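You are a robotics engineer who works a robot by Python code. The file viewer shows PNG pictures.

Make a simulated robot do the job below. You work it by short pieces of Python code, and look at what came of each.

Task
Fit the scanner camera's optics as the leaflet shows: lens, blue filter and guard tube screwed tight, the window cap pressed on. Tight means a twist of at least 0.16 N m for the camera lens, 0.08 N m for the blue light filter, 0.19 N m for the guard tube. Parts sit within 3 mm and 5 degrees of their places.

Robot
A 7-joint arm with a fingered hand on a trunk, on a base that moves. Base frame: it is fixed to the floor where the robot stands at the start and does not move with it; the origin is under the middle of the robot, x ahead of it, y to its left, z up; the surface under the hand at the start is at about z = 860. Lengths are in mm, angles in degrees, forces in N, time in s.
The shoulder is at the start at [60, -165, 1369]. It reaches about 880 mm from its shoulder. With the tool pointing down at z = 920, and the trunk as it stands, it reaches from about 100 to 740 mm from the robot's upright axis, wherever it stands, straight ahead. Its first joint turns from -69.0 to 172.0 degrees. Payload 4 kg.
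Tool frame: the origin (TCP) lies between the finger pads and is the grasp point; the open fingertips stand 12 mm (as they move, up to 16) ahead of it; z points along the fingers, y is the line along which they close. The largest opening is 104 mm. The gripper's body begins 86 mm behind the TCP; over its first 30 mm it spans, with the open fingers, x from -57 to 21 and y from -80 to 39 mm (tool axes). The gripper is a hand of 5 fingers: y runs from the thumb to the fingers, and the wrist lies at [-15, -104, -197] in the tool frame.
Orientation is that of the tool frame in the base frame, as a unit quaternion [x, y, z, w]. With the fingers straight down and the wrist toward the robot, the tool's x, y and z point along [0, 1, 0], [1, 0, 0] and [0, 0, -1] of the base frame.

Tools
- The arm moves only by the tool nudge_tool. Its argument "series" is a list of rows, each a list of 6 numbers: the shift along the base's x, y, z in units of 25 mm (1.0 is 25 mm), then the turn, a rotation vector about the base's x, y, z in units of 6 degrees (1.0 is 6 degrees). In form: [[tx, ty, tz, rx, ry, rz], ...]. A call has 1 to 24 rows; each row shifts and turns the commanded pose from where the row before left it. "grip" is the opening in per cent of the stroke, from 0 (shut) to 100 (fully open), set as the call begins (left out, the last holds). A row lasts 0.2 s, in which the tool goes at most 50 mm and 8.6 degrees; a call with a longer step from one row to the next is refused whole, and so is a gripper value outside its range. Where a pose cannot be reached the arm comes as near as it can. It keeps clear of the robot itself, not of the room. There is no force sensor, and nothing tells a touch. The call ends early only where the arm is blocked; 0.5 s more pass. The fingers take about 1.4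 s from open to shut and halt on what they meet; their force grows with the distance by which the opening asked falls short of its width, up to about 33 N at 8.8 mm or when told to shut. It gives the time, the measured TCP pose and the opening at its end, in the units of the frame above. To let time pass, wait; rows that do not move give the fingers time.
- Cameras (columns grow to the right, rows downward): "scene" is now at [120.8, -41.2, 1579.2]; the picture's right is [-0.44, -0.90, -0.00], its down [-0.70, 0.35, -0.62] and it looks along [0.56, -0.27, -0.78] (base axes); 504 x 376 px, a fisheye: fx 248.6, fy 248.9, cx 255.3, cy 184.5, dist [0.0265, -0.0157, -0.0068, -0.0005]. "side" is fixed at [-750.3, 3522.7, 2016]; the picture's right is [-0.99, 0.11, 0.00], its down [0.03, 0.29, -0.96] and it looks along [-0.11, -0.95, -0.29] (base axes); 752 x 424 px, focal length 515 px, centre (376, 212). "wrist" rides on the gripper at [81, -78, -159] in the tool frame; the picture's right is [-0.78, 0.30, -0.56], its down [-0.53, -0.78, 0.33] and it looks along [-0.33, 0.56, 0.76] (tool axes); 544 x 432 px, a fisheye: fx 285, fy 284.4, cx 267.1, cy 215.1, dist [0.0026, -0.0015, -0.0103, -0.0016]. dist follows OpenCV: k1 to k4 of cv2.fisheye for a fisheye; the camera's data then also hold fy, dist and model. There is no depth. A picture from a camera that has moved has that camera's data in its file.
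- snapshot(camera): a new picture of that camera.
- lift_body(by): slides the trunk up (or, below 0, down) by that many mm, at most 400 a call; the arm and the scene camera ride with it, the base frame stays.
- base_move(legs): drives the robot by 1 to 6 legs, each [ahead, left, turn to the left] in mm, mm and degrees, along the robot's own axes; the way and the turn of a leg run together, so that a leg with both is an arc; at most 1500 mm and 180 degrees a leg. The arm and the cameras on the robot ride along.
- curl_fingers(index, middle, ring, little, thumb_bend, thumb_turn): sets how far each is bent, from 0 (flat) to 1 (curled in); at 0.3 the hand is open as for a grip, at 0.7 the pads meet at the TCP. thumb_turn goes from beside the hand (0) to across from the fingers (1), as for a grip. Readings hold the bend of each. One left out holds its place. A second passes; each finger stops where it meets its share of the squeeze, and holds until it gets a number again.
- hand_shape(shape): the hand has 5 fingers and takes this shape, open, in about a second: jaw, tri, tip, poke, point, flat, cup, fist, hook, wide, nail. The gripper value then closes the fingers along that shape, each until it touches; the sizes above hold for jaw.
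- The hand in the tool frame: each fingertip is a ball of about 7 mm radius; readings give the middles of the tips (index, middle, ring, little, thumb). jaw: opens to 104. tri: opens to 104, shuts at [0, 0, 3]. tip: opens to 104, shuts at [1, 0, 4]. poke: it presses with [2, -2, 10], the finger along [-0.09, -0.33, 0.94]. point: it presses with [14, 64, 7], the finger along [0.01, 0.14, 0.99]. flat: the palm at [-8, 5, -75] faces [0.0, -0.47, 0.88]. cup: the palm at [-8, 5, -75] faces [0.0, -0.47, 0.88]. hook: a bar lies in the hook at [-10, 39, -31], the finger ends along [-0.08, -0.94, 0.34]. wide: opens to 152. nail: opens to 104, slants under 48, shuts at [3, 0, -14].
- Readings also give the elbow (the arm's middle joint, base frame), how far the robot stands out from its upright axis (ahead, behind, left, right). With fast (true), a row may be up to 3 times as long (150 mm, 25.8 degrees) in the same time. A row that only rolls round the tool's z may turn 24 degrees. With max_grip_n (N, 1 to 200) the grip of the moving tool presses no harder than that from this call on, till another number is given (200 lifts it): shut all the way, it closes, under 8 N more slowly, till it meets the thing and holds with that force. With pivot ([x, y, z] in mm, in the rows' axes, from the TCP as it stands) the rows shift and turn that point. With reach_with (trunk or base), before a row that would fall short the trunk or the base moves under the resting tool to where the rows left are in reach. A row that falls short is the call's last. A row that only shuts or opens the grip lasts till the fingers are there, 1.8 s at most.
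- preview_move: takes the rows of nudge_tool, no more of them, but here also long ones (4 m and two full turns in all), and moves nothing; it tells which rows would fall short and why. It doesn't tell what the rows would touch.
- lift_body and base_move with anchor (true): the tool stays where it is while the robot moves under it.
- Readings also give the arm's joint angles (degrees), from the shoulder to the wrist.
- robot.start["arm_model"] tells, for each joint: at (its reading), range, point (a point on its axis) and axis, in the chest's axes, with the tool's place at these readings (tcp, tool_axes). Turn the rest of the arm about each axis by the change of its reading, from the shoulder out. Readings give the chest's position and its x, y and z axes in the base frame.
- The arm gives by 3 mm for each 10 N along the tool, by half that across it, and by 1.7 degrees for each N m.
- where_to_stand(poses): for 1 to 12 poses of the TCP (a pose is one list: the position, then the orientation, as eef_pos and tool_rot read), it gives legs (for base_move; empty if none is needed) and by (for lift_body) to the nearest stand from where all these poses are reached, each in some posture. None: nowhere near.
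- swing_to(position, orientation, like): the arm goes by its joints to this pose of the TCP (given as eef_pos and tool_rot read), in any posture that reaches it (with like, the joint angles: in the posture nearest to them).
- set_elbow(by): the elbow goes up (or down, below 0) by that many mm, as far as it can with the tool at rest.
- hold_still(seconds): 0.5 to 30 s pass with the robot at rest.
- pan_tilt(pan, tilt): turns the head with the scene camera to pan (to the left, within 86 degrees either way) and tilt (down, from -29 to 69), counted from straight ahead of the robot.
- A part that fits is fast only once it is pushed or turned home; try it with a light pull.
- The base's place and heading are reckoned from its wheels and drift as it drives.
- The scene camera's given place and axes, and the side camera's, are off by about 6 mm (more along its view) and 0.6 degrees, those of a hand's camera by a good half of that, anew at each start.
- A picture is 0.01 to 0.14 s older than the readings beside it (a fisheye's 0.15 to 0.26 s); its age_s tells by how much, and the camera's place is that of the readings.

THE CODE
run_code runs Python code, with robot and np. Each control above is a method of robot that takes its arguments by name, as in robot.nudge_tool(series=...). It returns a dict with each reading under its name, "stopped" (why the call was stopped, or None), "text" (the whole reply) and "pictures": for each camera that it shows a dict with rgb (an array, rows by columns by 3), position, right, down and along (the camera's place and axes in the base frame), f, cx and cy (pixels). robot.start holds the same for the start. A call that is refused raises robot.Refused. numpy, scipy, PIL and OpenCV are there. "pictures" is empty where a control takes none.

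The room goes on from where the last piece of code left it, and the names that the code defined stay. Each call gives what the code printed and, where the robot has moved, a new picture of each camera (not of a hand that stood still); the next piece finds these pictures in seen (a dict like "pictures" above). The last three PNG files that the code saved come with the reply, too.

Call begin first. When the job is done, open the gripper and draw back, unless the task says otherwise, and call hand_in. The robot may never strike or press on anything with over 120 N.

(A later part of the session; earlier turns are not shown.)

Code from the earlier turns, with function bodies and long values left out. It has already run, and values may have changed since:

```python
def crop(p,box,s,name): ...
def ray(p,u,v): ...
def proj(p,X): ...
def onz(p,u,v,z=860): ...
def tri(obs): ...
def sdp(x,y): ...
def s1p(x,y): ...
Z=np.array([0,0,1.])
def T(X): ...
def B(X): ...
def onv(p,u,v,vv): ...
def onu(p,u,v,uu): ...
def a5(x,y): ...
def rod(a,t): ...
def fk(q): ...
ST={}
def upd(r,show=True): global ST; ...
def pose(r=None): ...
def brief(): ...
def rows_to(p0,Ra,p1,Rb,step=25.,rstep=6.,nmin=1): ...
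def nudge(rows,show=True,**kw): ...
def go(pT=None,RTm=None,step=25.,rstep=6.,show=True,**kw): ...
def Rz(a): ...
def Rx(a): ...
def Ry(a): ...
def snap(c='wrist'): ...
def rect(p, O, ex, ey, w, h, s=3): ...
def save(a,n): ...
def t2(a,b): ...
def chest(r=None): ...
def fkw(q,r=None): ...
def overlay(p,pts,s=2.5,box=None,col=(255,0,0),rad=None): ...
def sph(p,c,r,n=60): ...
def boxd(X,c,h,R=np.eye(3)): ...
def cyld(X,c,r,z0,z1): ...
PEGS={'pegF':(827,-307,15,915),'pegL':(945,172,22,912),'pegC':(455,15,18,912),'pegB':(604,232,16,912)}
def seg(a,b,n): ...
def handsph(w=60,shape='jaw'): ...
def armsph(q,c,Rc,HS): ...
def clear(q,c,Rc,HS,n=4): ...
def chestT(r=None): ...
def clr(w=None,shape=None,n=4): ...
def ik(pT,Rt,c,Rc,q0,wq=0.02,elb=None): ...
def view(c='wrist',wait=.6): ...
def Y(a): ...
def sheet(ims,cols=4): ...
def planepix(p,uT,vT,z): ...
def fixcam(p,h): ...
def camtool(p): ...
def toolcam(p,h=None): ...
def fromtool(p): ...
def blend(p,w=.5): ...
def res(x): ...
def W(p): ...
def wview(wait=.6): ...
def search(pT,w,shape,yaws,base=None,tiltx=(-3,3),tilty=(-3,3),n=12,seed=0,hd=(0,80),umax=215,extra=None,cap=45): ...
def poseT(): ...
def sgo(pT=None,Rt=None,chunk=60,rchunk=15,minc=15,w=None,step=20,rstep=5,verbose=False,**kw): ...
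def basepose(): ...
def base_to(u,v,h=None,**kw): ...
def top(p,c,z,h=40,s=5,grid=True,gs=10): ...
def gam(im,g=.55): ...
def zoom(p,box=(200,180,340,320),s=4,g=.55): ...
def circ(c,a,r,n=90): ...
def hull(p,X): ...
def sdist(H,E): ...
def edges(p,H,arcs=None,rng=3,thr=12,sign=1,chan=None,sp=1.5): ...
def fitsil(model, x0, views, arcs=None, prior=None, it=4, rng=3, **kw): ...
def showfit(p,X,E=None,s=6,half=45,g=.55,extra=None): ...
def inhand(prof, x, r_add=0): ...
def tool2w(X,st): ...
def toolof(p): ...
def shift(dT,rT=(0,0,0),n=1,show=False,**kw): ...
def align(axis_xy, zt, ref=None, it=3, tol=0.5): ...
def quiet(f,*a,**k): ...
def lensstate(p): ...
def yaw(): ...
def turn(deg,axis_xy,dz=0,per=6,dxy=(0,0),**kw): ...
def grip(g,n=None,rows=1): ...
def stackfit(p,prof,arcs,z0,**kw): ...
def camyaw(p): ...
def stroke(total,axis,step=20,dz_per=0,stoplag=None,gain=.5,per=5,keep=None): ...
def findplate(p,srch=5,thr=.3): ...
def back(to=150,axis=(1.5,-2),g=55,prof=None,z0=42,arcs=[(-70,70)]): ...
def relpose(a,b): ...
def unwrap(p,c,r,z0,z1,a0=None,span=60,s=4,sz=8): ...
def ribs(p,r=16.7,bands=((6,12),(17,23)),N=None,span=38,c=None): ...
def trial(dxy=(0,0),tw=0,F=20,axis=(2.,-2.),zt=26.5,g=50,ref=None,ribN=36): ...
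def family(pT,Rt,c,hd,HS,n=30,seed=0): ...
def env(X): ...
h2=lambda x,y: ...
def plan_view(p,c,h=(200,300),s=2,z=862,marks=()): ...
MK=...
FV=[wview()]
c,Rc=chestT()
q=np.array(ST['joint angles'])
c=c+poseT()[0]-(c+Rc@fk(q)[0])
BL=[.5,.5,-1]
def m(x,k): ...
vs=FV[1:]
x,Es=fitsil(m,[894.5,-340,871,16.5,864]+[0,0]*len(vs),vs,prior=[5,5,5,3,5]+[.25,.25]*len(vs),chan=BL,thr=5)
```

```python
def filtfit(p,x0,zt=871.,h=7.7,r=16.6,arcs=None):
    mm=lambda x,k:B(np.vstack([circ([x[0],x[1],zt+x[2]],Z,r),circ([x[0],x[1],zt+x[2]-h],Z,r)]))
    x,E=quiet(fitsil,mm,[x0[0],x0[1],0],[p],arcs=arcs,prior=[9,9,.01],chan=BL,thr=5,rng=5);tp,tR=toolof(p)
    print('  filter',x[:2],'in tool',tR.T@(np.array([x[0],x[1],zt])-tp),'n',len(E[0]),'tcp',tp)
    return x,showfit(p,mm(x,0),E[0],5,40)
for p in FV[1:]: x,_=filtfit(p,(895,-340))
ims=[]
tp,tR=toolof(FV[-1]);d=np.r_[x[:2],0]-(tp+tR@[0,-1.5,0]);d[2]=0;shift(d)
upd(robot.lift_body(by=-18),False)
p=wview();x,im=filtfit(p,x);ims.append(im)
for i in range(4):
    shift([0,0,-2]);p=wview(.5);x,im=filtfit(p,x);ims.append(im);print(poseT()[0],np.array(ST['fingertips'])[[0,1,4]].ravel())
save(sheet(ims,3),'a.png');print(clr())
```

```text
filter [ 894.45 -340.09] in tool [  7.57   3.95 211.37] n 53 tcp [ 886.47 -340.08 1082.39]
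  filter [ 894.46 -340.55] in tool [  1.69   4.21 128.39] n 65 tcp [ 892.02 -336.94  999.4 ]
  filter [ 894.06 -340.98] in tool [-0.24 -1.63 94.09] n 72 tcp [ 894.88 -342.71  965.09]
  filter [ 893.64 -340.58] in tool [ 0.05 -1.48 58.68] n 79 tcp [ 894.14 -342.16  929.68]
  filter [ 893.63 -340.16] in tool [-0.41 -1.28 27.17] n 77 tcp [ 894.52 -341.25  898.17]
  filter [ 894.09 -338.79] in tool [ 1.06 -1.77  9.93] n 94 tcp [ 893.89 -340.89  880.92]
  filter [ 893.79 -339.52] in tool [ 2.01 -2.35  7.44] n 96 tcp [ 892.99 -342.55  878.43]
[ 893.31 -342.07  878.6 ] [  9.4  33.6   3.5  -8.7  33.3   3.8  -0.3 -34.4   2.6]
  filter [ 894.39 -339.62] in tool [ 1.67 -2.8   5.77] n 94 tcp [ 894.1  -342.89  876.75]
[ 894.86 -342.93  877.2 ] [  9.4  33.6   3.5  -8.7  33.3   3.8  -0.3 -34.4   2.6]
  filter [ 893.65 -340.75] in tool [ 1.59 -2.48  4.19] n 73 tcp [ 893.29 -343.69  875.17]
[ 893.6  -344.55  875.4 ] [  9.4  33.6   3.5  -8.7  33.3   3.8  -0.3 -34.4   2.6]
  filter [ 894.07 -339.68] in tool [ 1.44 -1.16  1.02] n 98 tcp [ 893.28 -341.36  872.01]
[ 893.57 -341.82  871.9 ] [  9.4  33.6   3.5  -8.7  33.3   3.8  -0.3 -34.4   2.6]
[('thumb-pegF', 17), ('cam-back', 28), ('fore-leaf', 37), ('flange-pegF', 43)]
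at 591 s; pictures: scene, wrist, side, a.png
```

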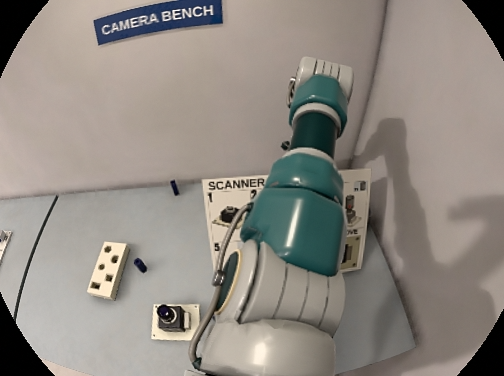

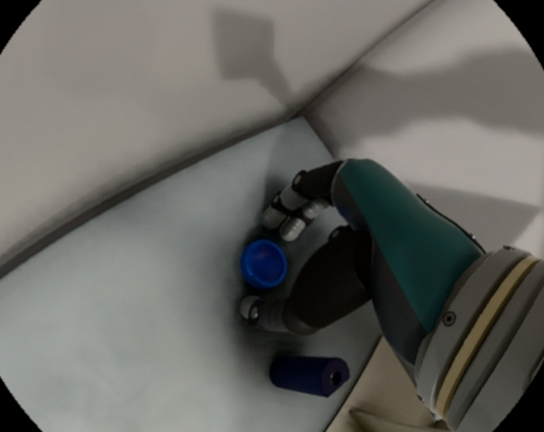

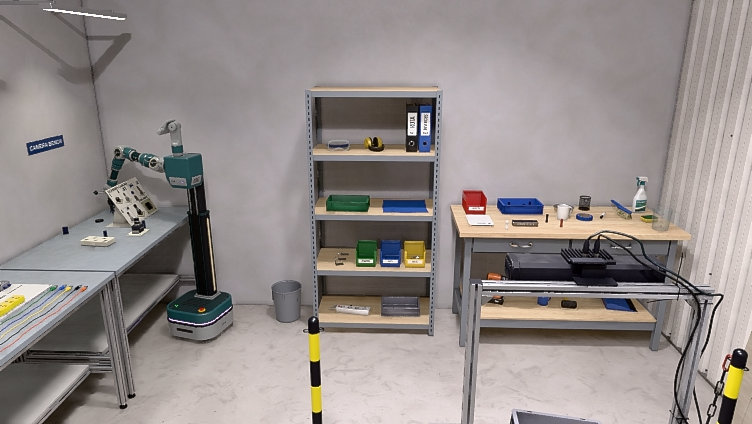

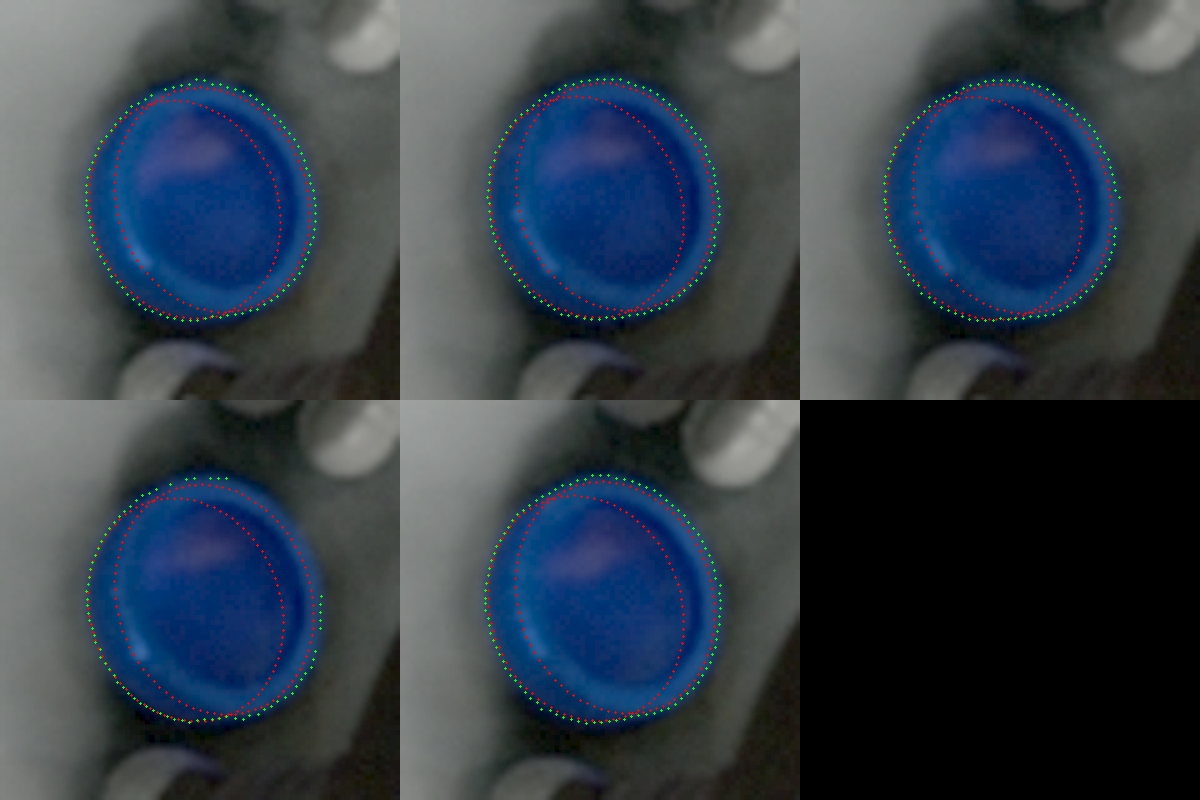

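```python
for i in range(4):
    shift([0,0,-1]);p=wview(.5);x,im=filtfit(p,x,r=17.2);print(poseT()[0],np.array(ST['fingertips'])[[0,1,4]].ravel())
```

```text
filter [ 893.92 -340.55] in tool [ 0.79 -1.81  0.55] n 101 tcp [ 893.98 -342.52  871.54]
[ 894.8  -343.15  871.2 ] [  9.4  33.6   3.5  -8.3  33.6   4.   -0.3 -34.4   2.6]
  filter [ 893.93 -340.74] in tool [ 0.18 -1.85  0.67] n 101 tcp [ 894.56 -342.48  871.67]
[ 894.8  -342.54  871.8 ] [  9.4  33.6   3.5  -8.9  32.6   4.2  -0.3 -34.4   2.6]
  filter [ 893.83 -340.92] in tool [ 0.07 -1.3   1.24] n 101 tcp [ 894.32 -342.12  872.25]
[ 894.44 -342.19  872.  ] [  9.4  33.6   3.5  -8.9  32.6   4.2  -0.3 -34.4   2.6]
  filter [ 893.83 -341.3 ] in tool [ 0.14 -0.99  0.95] n 101 tcp [ 894.13 -342.25  871.95]
[ 894.88 -342.43  871.7 ] [  9.4  33.6   3.5  -9.1  33.3   3.2  -0.3 -34.4   2.6]
at 595 s; pictures: scene, wrist, side
```

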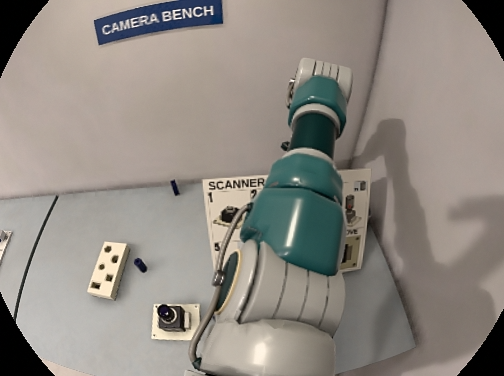

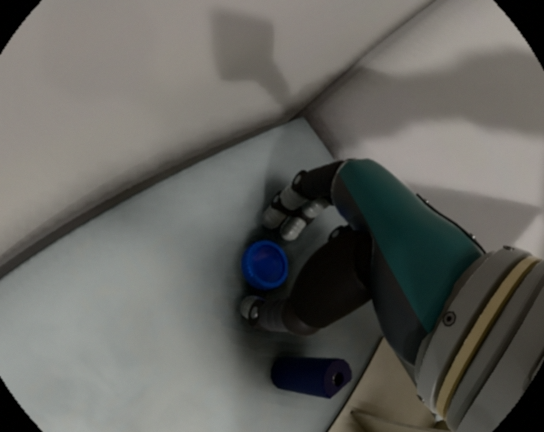

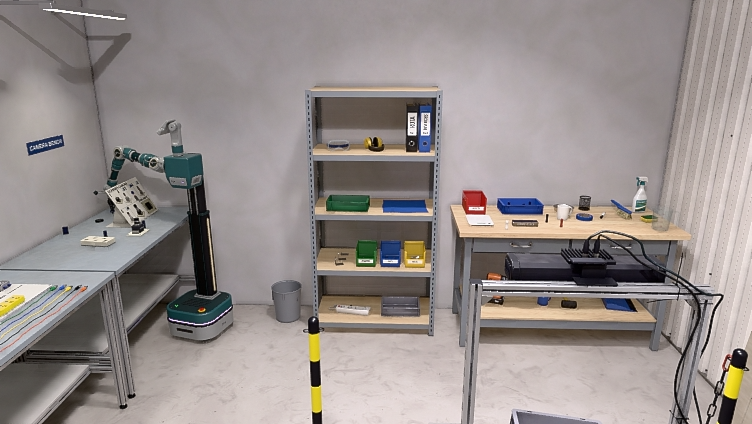

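```python
shift([0,0,3.5]);p0=wview(.5);x,im=filtfit(p0,x,r=17.2)
grip(0,5);pa=wview();print(ST['gripper_width'],ST['fingertips'],poseT()[0])
grip(0,12,2);pb=wview();print(ST['gripper_width'],ST['fingertips'],poseT()[0])
shift([0,0,8],n=3);pc=wview();print(ST['gripper_width'],ST['fingertips'],poseT()[0])
save(sheet([zoom(q,(215,200,325,320),3.5) for q in (p0,pa,pb,pc)],4),'a.png')
```

```text
filter [ 893.58 -341.32] in tool [ 0.93 -1.26  1.39] n 101 tcp [ 893.29 -342.86  872.39]
27.5 [[8.6, 20.2, 4.0], [-9.2, 18.9, 4.6], [-25.3, -6.6, -62.7], [-37.1, -5.6, -69.1], [0.0, -22.2, 3.0]] [ 894.18 -341.83  872.2 ]
25.3 [[9.1, 18.5, 4.1], [-8.1, 17.9, 3.5], [-25.5, -4.3, -65.3], [-37.5, -4.7, -71.4], [0.0, -22.2, 3.0]] [ 894.18 -341.83  872.1 ]
25.3 [[9.1, 18.5, 4.1], [-8.1, 17.9, 3.5], [-25.5, -4.3, -65.3], [-37.5, -4.7, -71.4], [0.0, -22.2, 3.0]] [ 894.1  -341.94  879.4 ]
at 602 s; pictures: scene, wrist, side, a.png
```

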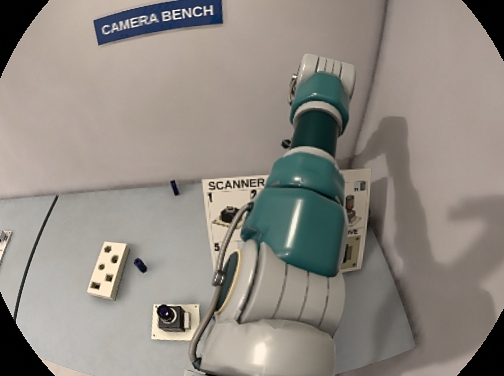

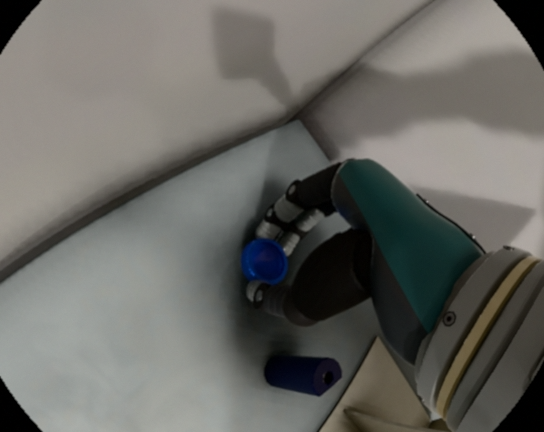

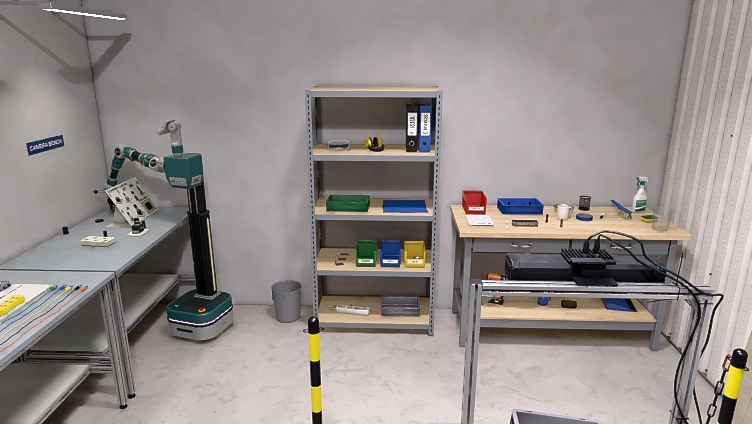

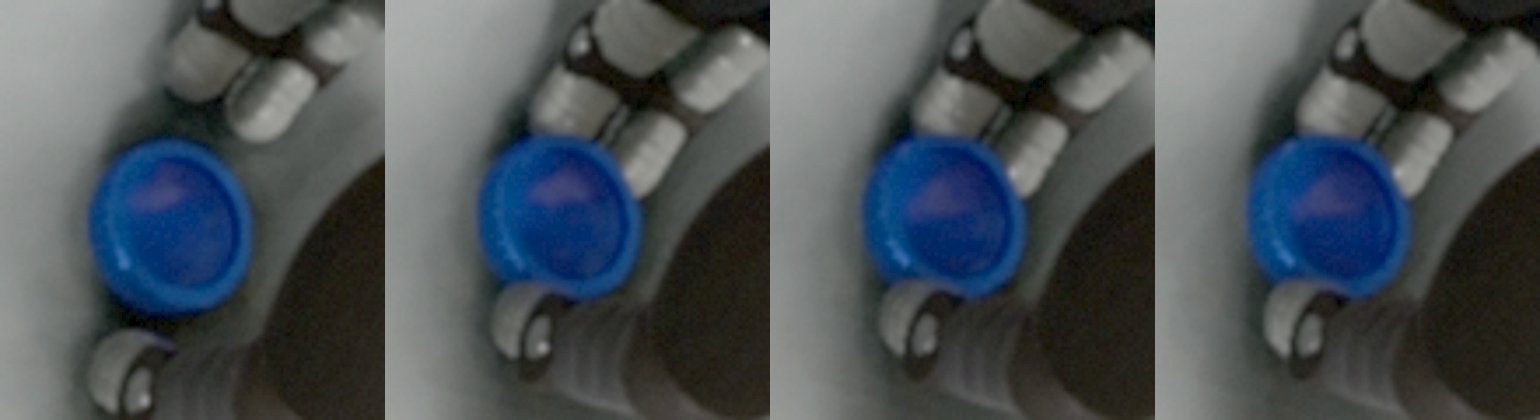

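```python
upd(robot.lift_body(by=90));print(clr())
ok=sgo([885,-335,1200],Y(-62),chunk=60,minc=20)
if ok: ok=sgo([830,-100,1230],Y(-35),chunk=70,rchunk=12,minc=25)
if ok: ok=sgo([700,150,1240],Y(20),chunk=90,rchunk=15,minc=25)
pd=wview();print(ST['gripper_width'])
save(sheet([zoom(q,(215,200,325,320),5) for q in (p0,pc,pd)],3),'a.png')
```

```text
t 603.5 stop None | tcpT [ 893.99 -341.25  969.4 ] zT [0.001, 0.004, -1.0] yT [0.435, -0.9, -0.004] w 24.5 q [23.7, 107.6, -108.7, 80.4, 81.6, -29.3, 133.3] elbT [ 672.74 -222.2  1447.1 ] chestz 1373.4 base [170.7, -138.5, 65.4]
[('cam-back', 28), ('palm-back', 48), ('fing-back', 50), ('thumb-pegF', 65)]
t 607.9 stop None | tcpT [ 884.6  -333.73 1201.3 ] zT [0.0, 0.006, -1.0] yT [0.467, -0.884, -0.006] w 25.8 q [24.1, 139.8, -91.9, 94.5, 98.1, -44.9, 102.7] elbT [ 562.11 -255.01 1599.1 ] chestz 1372.4 base [170.7, -138.6, 65.4]
   clr [('cam-back', 41), ('palm-back', 56), ('fing-back', 58), ('palm-right', 96)]
t 612.8 stop None | tcpT [ 829.88 -100.11 1229.6 ] zT [0.0, 0.0, -1.0] yT [0.821, -0.571, 0.0] w 25.2 q [32.6, 138.1, -61.6, 118.8, 79.4, -67.1, 111.4] elbT [ 563.62 -277.95 1581.7 ] chestz 1374.7 base [170.7, -138.5, 65.4]
   clr [('palm-back', 98), ('fing-back', 99), ('thumb-leaf', 134), ('thumb-gL', 137)]
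t 619.1 stop None | tcpT [ 696.39  152.01 1239.8 ] zT [-0.001, -0.002, -1.0] yT [0.941, 0.337, -0.002] w 25.3 q [15.3, 118.7, -18.5, 130.5, 71.9, -71.6, 96.0] elbT [ 648.03 -201.71 1531.4 ] chestz 1374.9 base [170.7, -138.5, 65.4]
   clr [('fing-leaf', 163), ('thumb-leaf', 164), ('fing-gL', 172), ('thumb-gL', 186)]
25.3
at 620 s; pictures: scene, wrist, side, a.png
```

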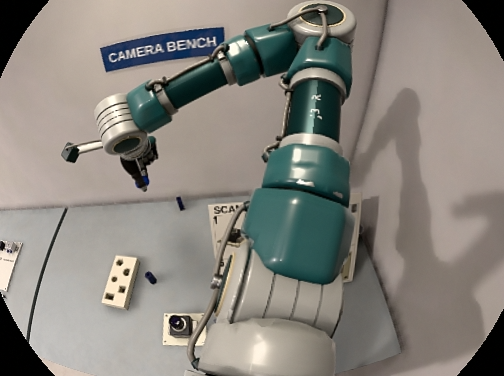

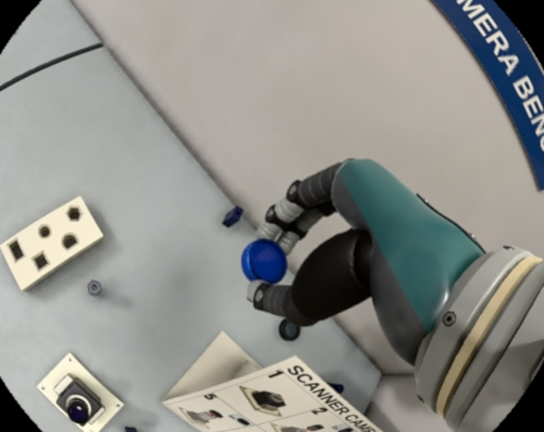

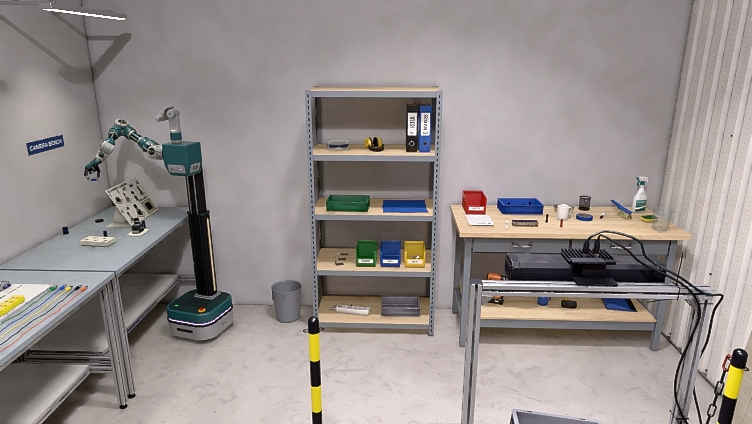

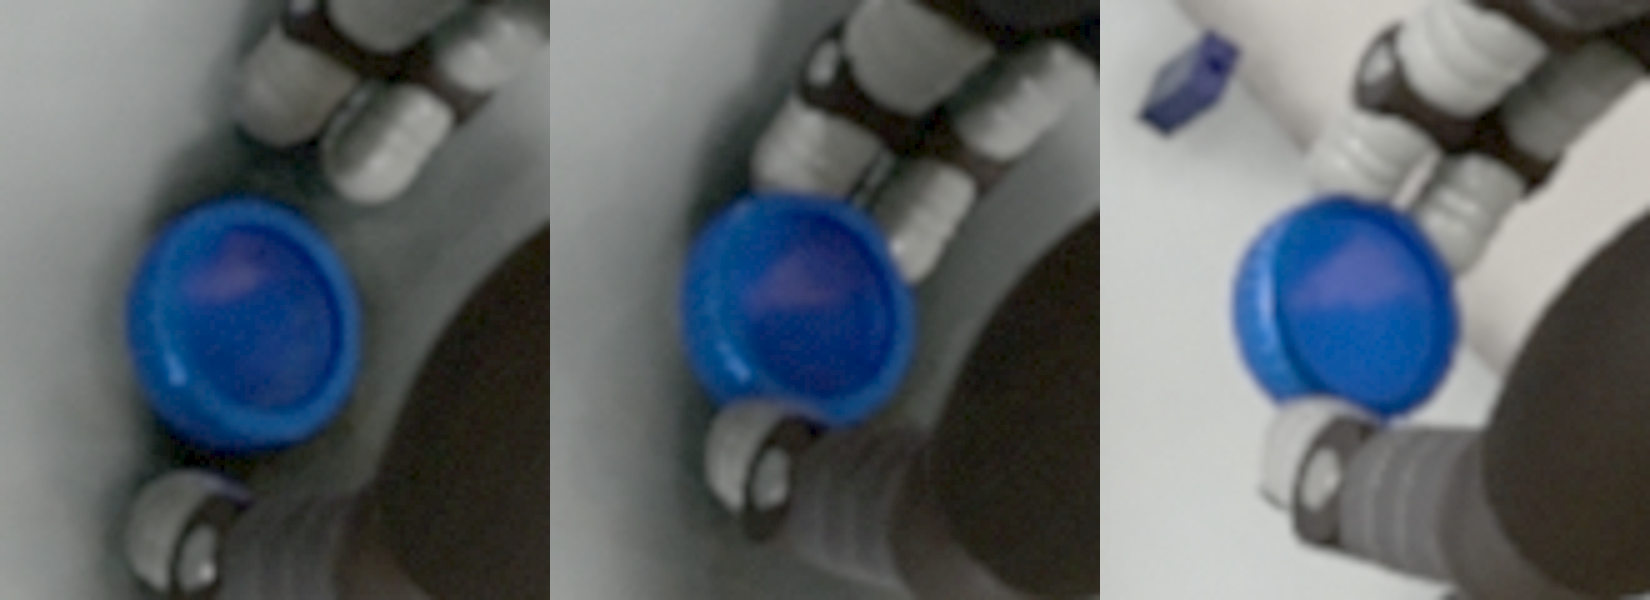

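```python
base_to(100,-60);base_to(12,322,0)
sgo([460,130,1260],Y(20),chunk=120,rchunk=30)
sgo([380,270,1440],Y(90),chunk=120,rchunk=30)
upd(robot.pan_tilt(pan=-10,tilt=28))
SV=[view('scene')];pd=wview()
save(sheet([zoom(SV[0],(200,160,320,280),6,.8),zoom(pd,(210,200,330,320),6,.8)],2),'a.png')
```

```text
t 621.5 stop None | tcpT [ 608.29  200.73 1238.9 ] zT [0.002, -0.004, -1.0] yT [0.941, 0.337, 0.001] w 25.4 q [15.2, 118.8, -18.5, 130.5, 71.8, -71.7, 95.9] elbT [ 560.39 -150.79 1530.9 ] chestz 1374.3 base [91.2, -74.6, 65.7]
   baseT [101.75 -59.41  74.7 ]
t 627.2 stop None | tcpT [ 409.29  -96.87 1238.9 ] zT [-0.006, -0.002, -1.0] yT [0.579, -0.816, -0.001] w 26.2 q [15.2, 118.8, -18.4, 130.6, 71.8, -71.7, 96.0] elbT [  57.94 -144.01 1530.8 ] chestz 1375.2 base [72.0, 315.6, -8.9]
   baseT [ 21.74 322.98   0.1 ]
t 631.8 stop None | tcpT [ 461.43  131.4  1261.4 ] zT [0.001, -0.003, -1.0] yT [0.94, 0.34, -0.0] w 26.2 q [-14.7, 121.6, 20.5, 131.9, 90.2, -41.8, 42.1] elbT [ 145.15 -132.73 1547.4 ] chestz 1373.6 base [72.0, 315.6, -8.9]
   clr [('fing-gL', 243), ('fing-leaf', 261), ('palm-gL', 263), ('fing-stack', 282)]
t 636.8 stop None | tcpT [ 382.56  269.46 1438.4 ] zT [-0.002, -0.004, -1.0] yT [-0.003, 1.0, -0.004] w 24.3 q [-30.8, 131.6, 65.5, 110.6, 152.9, -68.0, -35.8] elbT [ 211.89  -84.29 1574.4 ] chestz 1375.3 base [72.0, 315.6, -8.9]
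   clr [('elbow-right', 359), ('upper-right', 362), ('fing-gL', 411), ('palm-gL', 428)]
t 638.6 stop None | tcpT [ 382.18  269.3  1440.  ] zT [-0.002, -0.002, -1.0] yT [-0.001, 1.0, -0.002] w 25.4 q [-30.7, 131.6, 65.5, 110.5, 153.0, -68.0, -35.8] elbT [ 210.27  -83.64 1578.3 ] chestz 1375.3 base [72.0, 315.6, -8.9]
at 640 s; pictures: scene, wrist, side, a.png
```

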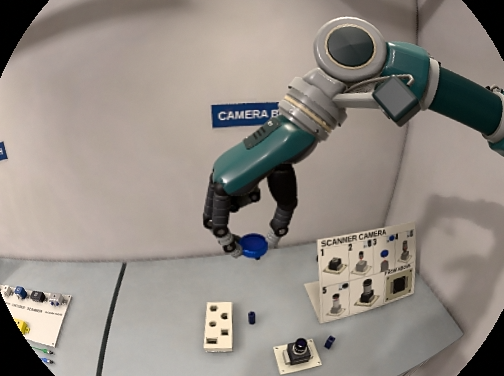

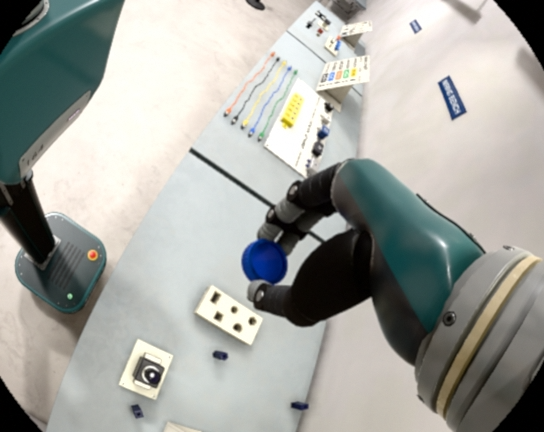

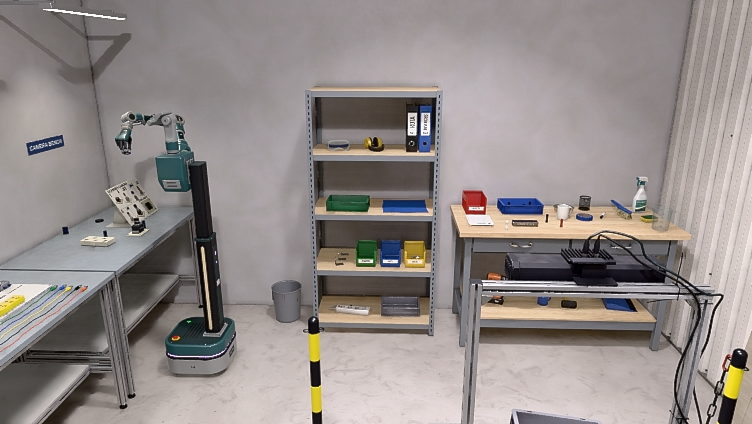

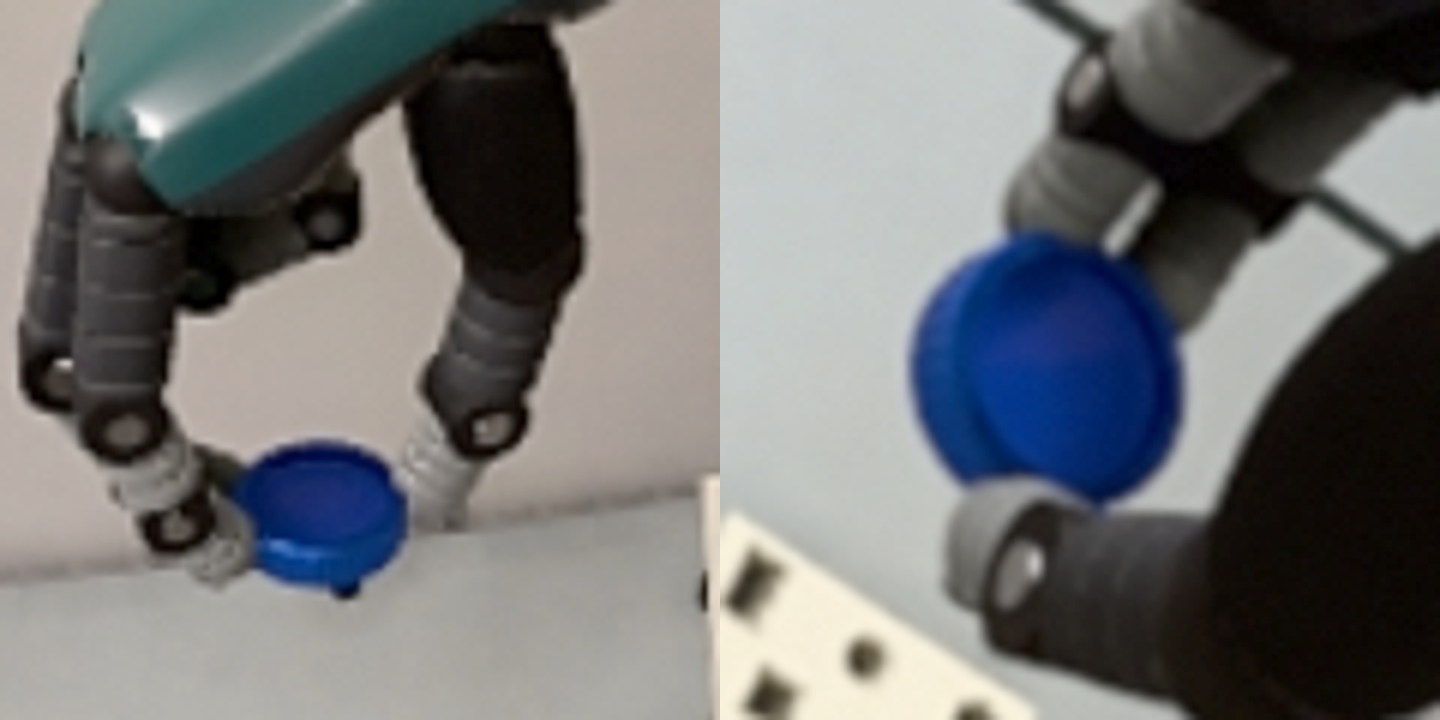

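```python
upd(robot.pan_tilt(pan=-14,tilt=5),False)
SV=[]
for a in (90,35,135):
    if sgo([370,260,1570],Y(a),chunk=100,rchunk=30): SV.append(view('scene'))
ims=[]
for p in SV:
    c=proj(p,pose(p['st'])[0]).round().astype(int);ims.append(zoom(p,(c[0]-35,c[1]-30,c[0]+35,c[1]+30),7.5,.8))
save(sheet(ims,3),'a.png')
```

```text
t 643.6 stop None | tcpT [ 370.83  261.02 1568.7 ] zT [-0.002, -0.002, -1.0] yT [-0.001, 1.0, -0.002] w 25.4 q [-32.0, 137.3, 81.6, 90.3, 154.9, -87.4, -28.5] elbT [ 221.93  -58.81 1594.8 ] chestz 1375.8 base [72.0, 315.6, -8.9]
   clr [('elbow-right', 385), ('upper-right', 388), ('fore-right', 459), ('upper-stack', 478)]
t 647.6 stop None | tcpT [ 368.16  259.39 1571.8 ] zT [-0.004, -0.0, -1.0] yT [0.816, 0.578, -0.004] w 25.4 q [-10.4, 138.4, 66.5, 101.6, 137.8, -77.9, 23.4] elbT [ 138.35  -56.55 1634.7 ] chestz 1373.7 base [72.0, 315.6, -8.9]
   clr [('elbow-right', 388), ('upper-right', 391), ('fore-right', 473), ('upper-stack', 477)]
t 654.8 stop None | tcpT [ 368.35  257.49 1569.7 ] zT [0.008, 0.006, -1.0] yT [-0.703, 0.712, -0.001] w 25.4 q [-44.6, 146.7, 92.6, 78.0, 163.9, -108.7, -61.4] elbT [ 288.85  -14.69 1585.6 ] chestz 1375.1 base [72.0, 315.6, -8.9]
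   clr [('elbow-right', 430), ('upper-right', 433), ('upper-stack', 477), ('wrist-back', 479)]
at 655 s; pictures: scene, wrist, side, a.png
```

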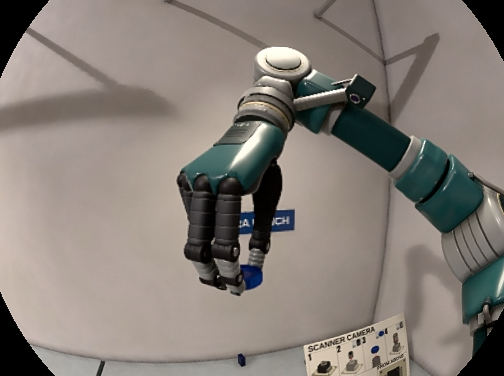

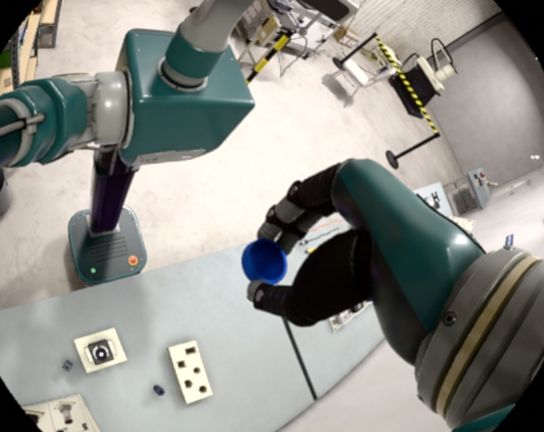

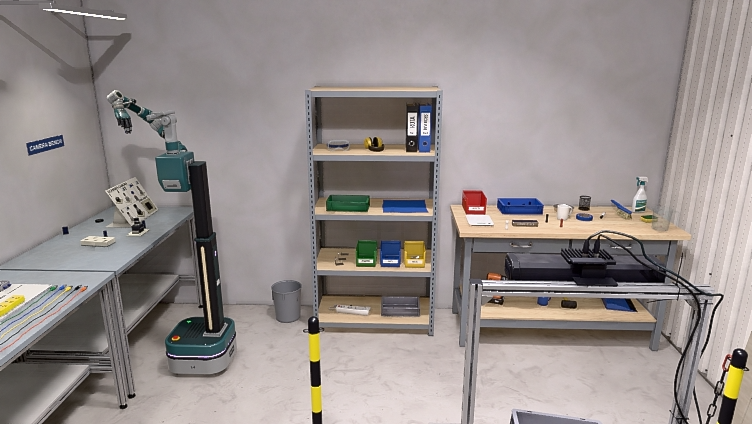

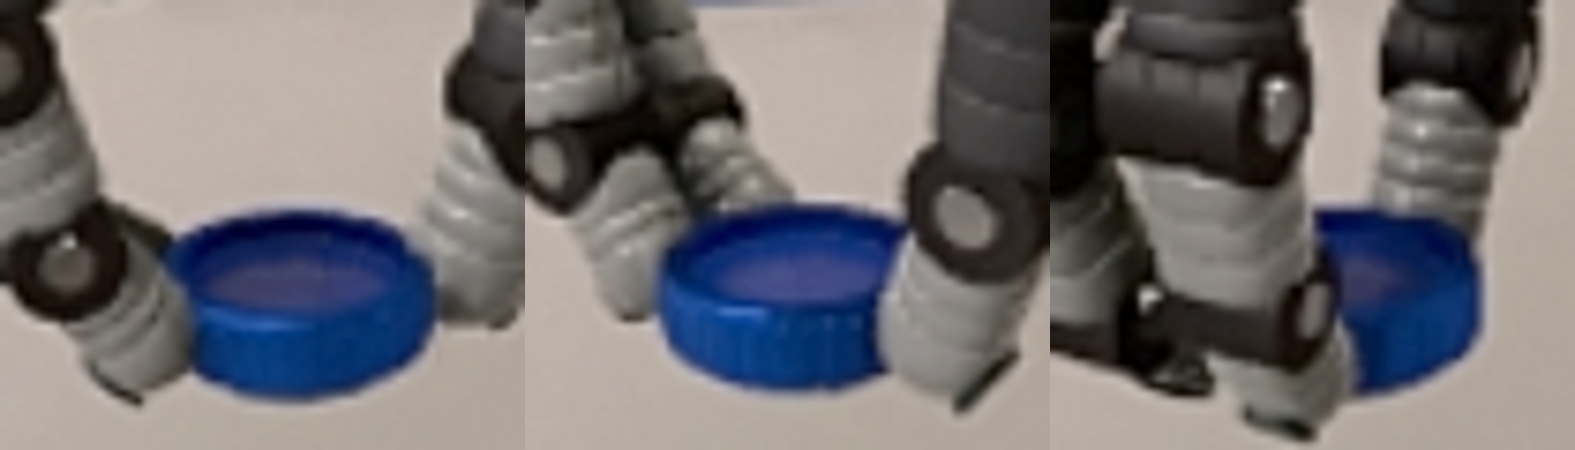

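```python
def mF(x,k):
    p=SV[k]
    return tool2w(inhand([(0.5,x[2]),(0.5+x[3],x[2])],[0.5,0,x[0],x[1],0]),p['st'])+x[4+2*k]*p['right']+x[5+2*k]*p['down']
arcs=[[(200,380),(35,135)],[(150,305),(55,110)],[(275,380),(30,70)]]
x,Es=fitsil(mF,[0,0,17,9,3,4,3,4,3,4],SV,arcs=arcs,chan=BL,thr=5,rng=5,it=5,prior=[20,20,2,3]+[5]*6)
ims=[showfit(p,mF(x,k),E,8,30,.8) for k,(p,E) in enumerate(zip(SV,Es))]
pe=wview()
FILT=[(1.0,17.2),(8.7,17.2)]
for q in (p0,pd,pe):
    v=toolcam(q);xf,E=fitsil(lambda x,k:inhand(FILT,x),[.5,-.5,0,0,0],[v],arcs=[[(-60,215)]] if q is not p0 else None,prior=[5,5,20,20,1],chan=BL,thr=5)
    ims.append(showfit(v,inhand(FILT,xf),E[0],8,30,.8))
save(sheet(ims,3),'a.png')
```

```text
fit [-3.   -0.16 16.84  7.3   2.5   4.14  1.55  3.77  1.7   3.79] n [47, 39, 28] med|r| 0.18
fit [ 0.98 -1.61  0.01  2.54  0.23] n [102] med|r| 0.11
fit [-1.69  3.44 -1.77  1.35  5.79] n [74] med|r| 0.2
fit [-1.43  3.73 -1.51 -0.03  5.28] n [74] med|r| 0.21
at 656 s; pictures: scene, wrist, side, a.png
```

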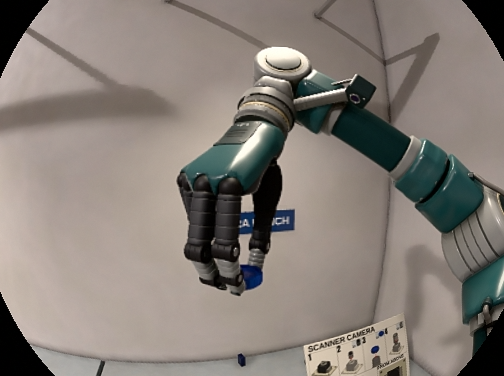

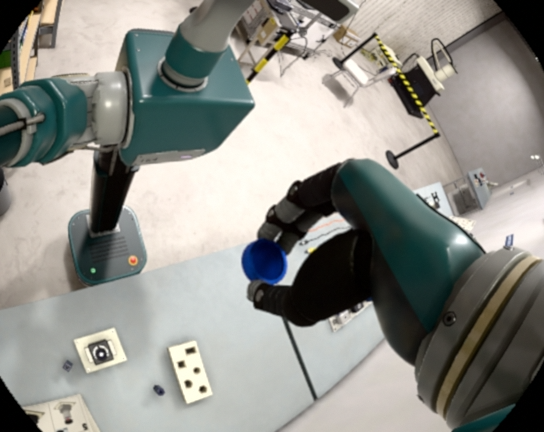

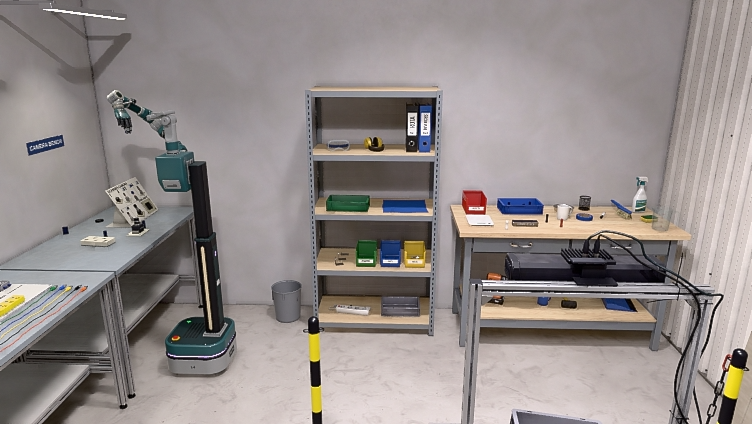

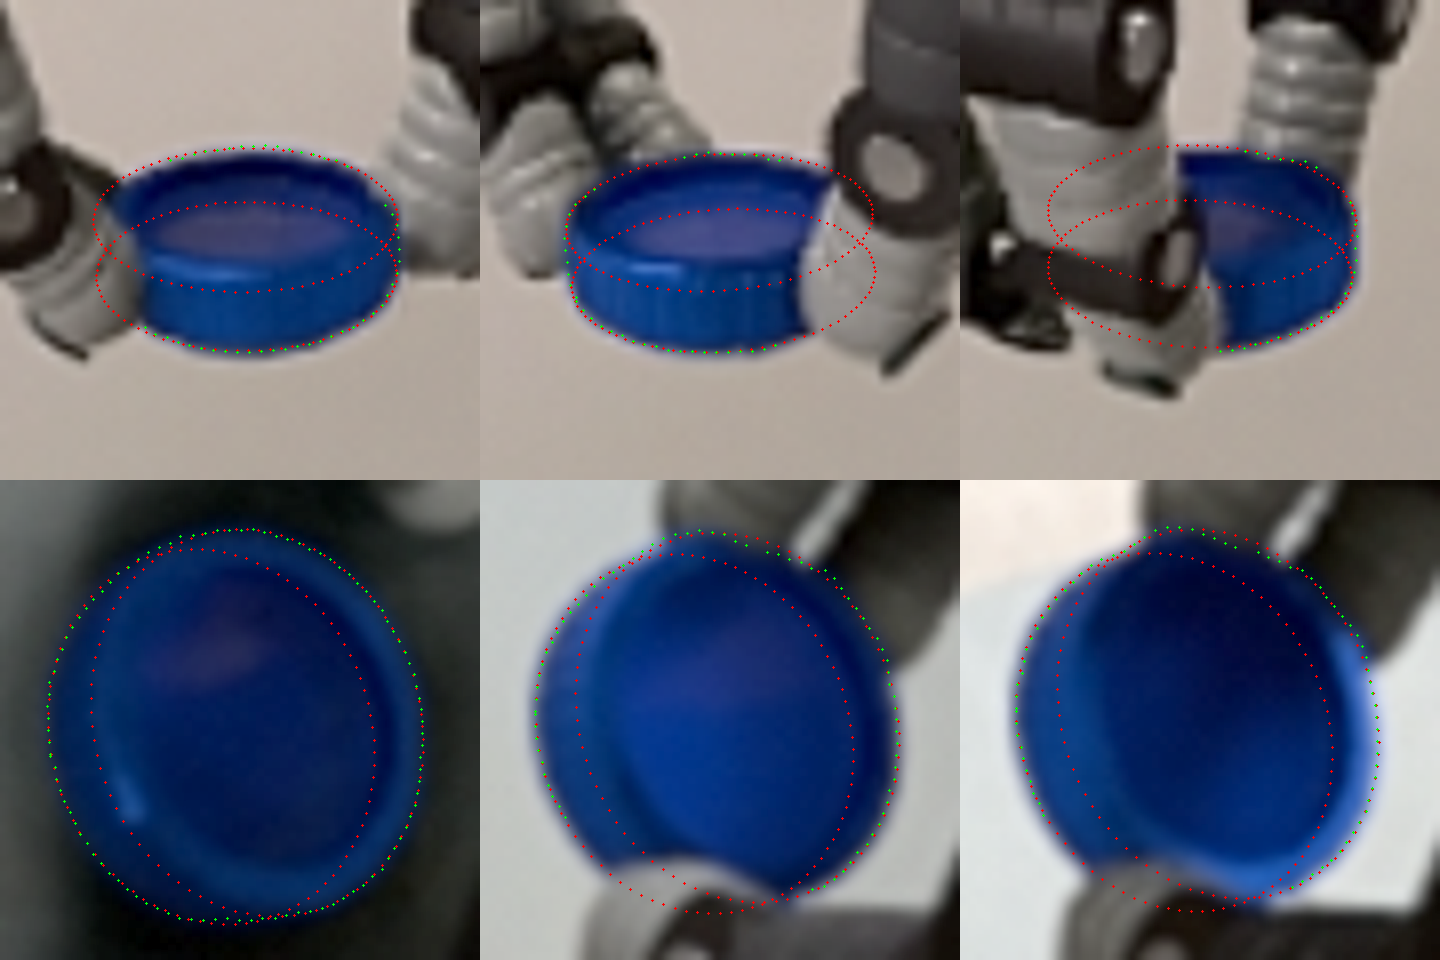

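```python
LU=[.45,.55,0]
arcs=[[(215,350),(40,125)],[(185,305),(55,100)],[(275,380)]]
x,Es=fitsil(mF,[0,0,16.5,8,2.5,4,1.5,4,1.5,4],SV,arcs=arcs,chan=LU,thr=12,rng=3,it=5,prior=[20,20,1,3]+[5]*6)
ims=[showfit(p,mF(x,k),E,8,30,.8) for k,(p,E) in enumerate(zip(SV,Es))]
FILT=[(1.0,x[2]),(1.0+x[3],x[2])]
for q in (pc,pd,pe):
    v=toolcam(q);xf,E=fitsil(lambda x,k:inhand(FILT,x),[.8,.5,0,0,0],[v],arcs=[[(-60,15),(115,215)]],prior=[5,5,5,5,.3],chan=LU,thr=8)
    ims.append(showfit(v,inhand(FILT,xf),E[0],8,30,.8))
save(sheet(ims,3),'a.png')
```

```text
fit [-2.05  0.14 16.55  8.15  2.72  4.15  1.45  3.4   2.14  3.48] n [39, 29, 22] med|r| 0.2
fit [ 1.58  0.49  0.01 -0.01  0.  ] n [7] med|r| 0.0
fit [ 1.07  0.52 -2.1   0.65 -0.03] n [48] med|r| 0.1
fit [ 1.2   0.68 -0.66 -0.09 -0.04] n [48] med|r| 0.1
at 656 s; pictures: a.png
```

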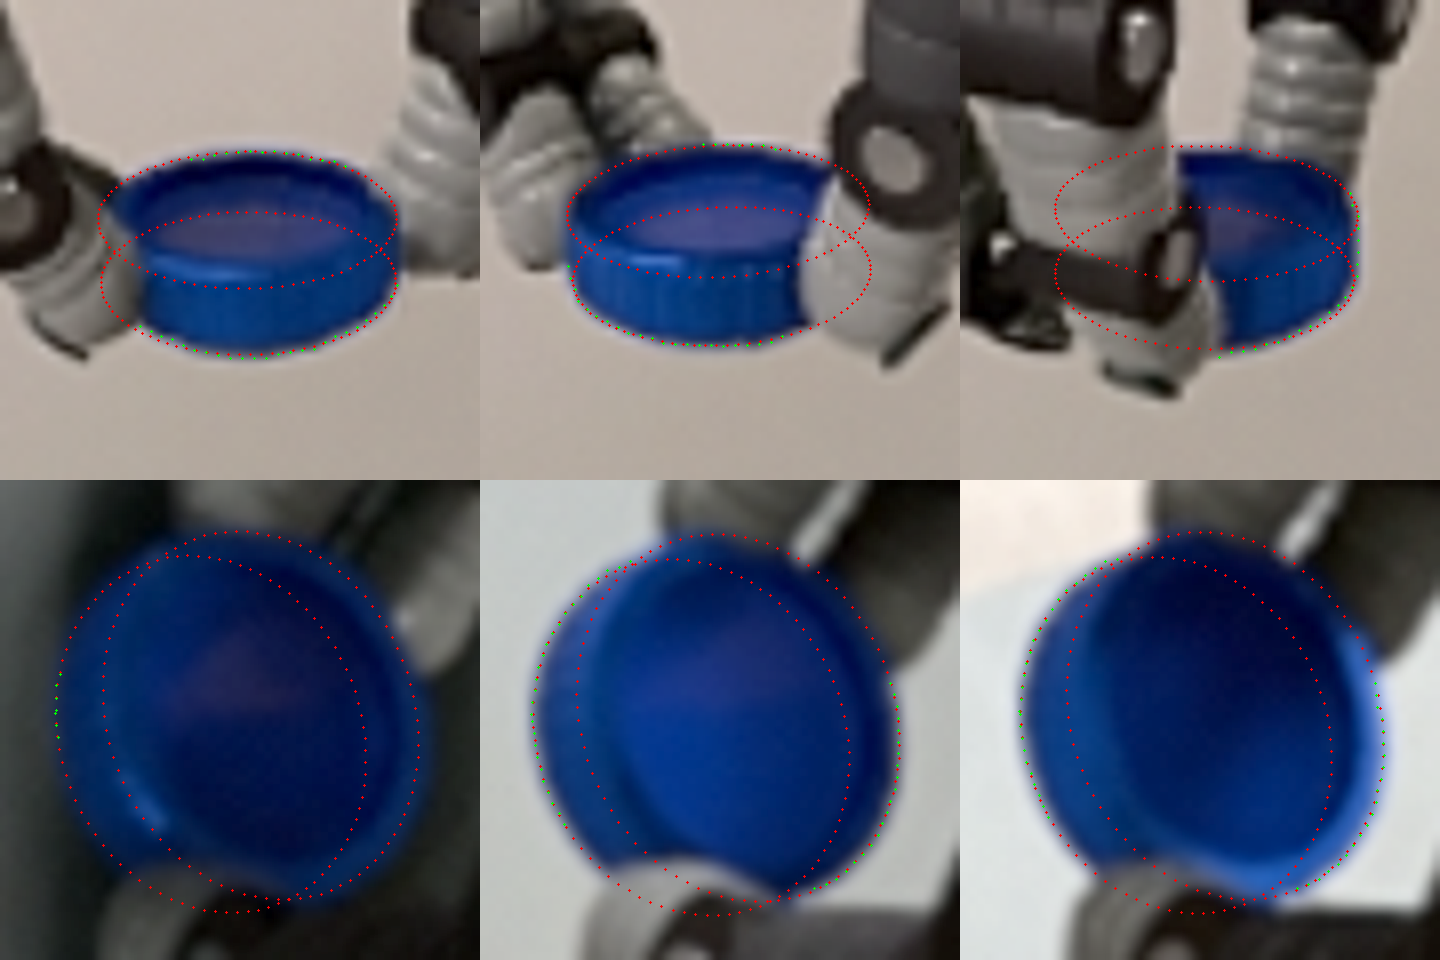

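```python
OFF=np.zeros(3)
sgo([420,200,1400],Y(90),chunk=100,rchunk=30)
sgo([461,130,1150],Y(80),chunk=100,rchunk=30)
upd(robot.set_elbow(by=float(1330-ST['elbow'][2])))
sgo([461,130,1040],Y(120),chunk=100,rchunk=30)
upd(robot.pan_tilt(pan=-28,tilt=60),False)
p=wview();m_=findplate(p,srch=9)
save(plan_view(p,(461,130),(90,110),4,z=870,marks=MK),'a.png')
```

```text
t 659.7 stop None | tcpT [ 421.57  200.21 1399.1 ] zT [0.004, 0.0, -1.0] yT [0.001, 1.0, 0.0] w 25.4 q [-46.7, 121.0, 76.2, 108.2, 141.4, -76.3, -39.2] elbT [ 223.32 -127.03 1503.3 ] chestz 1375.2 base [72.0, 315.6, -8.9]
   clr [('elbow-right', 323), ('upper-right', 326), ('fing-gL', 358), ('palm-gL', 375)]
t 664.1 stop None | tcpT [ 457.58  130.08 1150.8 ] zT [-0.004, 0.002, -1.0] yT [0.172, 0.985, 0.001] w 25.1 q [-52.4, 113.8, 39.6, 113.9, 130.2, -45.8, -58.3] elbT [ 211.48 -150.06 1453.7 ] chestz 1373.6 base [72.0, 315.6, -8.9]
   clr [('fing-stack', 172), ('thumb-stack', 172), ('fing-gL', 204), ('palm-gL', 216)]
t 665.0 stop None | tcpT [ 457.49  130.07 1151.1 ] zT [-0.002, 0.0, -1.0] yT [0.172, 0.985, -0.0] w 25.1 q [-61.0, 110.5, 51.1, 113.9, 124.6, -49.8, -54.1] elbT [ 204.52 -157.24 1426.1 ] chestz 1373.5 base [72.0, 315.6, -8.9]
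t 667.6 stop None | tcpT [ 460.67  131.69 1039.2 ] zT [0.01, 0.001, -1.0] yT [-0.498, 0.867, -0.004] w 25.1 q [-66.7, 136.9, 28.4, 95.9, 156.6, -51.9, -117.7] elbT [ 323.35  -69.47 1460.1 ] chestz 1377.3 base [72.0, 315.6, -8.9]
   clr [('fing-stack', 60), ('thumb-stack', 60), ('thumb-pegC', 140), ('fing-pegC', 159)]
  mount [461.67 126.57 926.24  -0.03] n [(0, 0.78), (1, 0.71), (2, 0.78), (3, 1.3)] res 0.5 in tool [  2.64  -4.51 113.11]
at 670 s; pictures: scene, wrist, side, a.png
```

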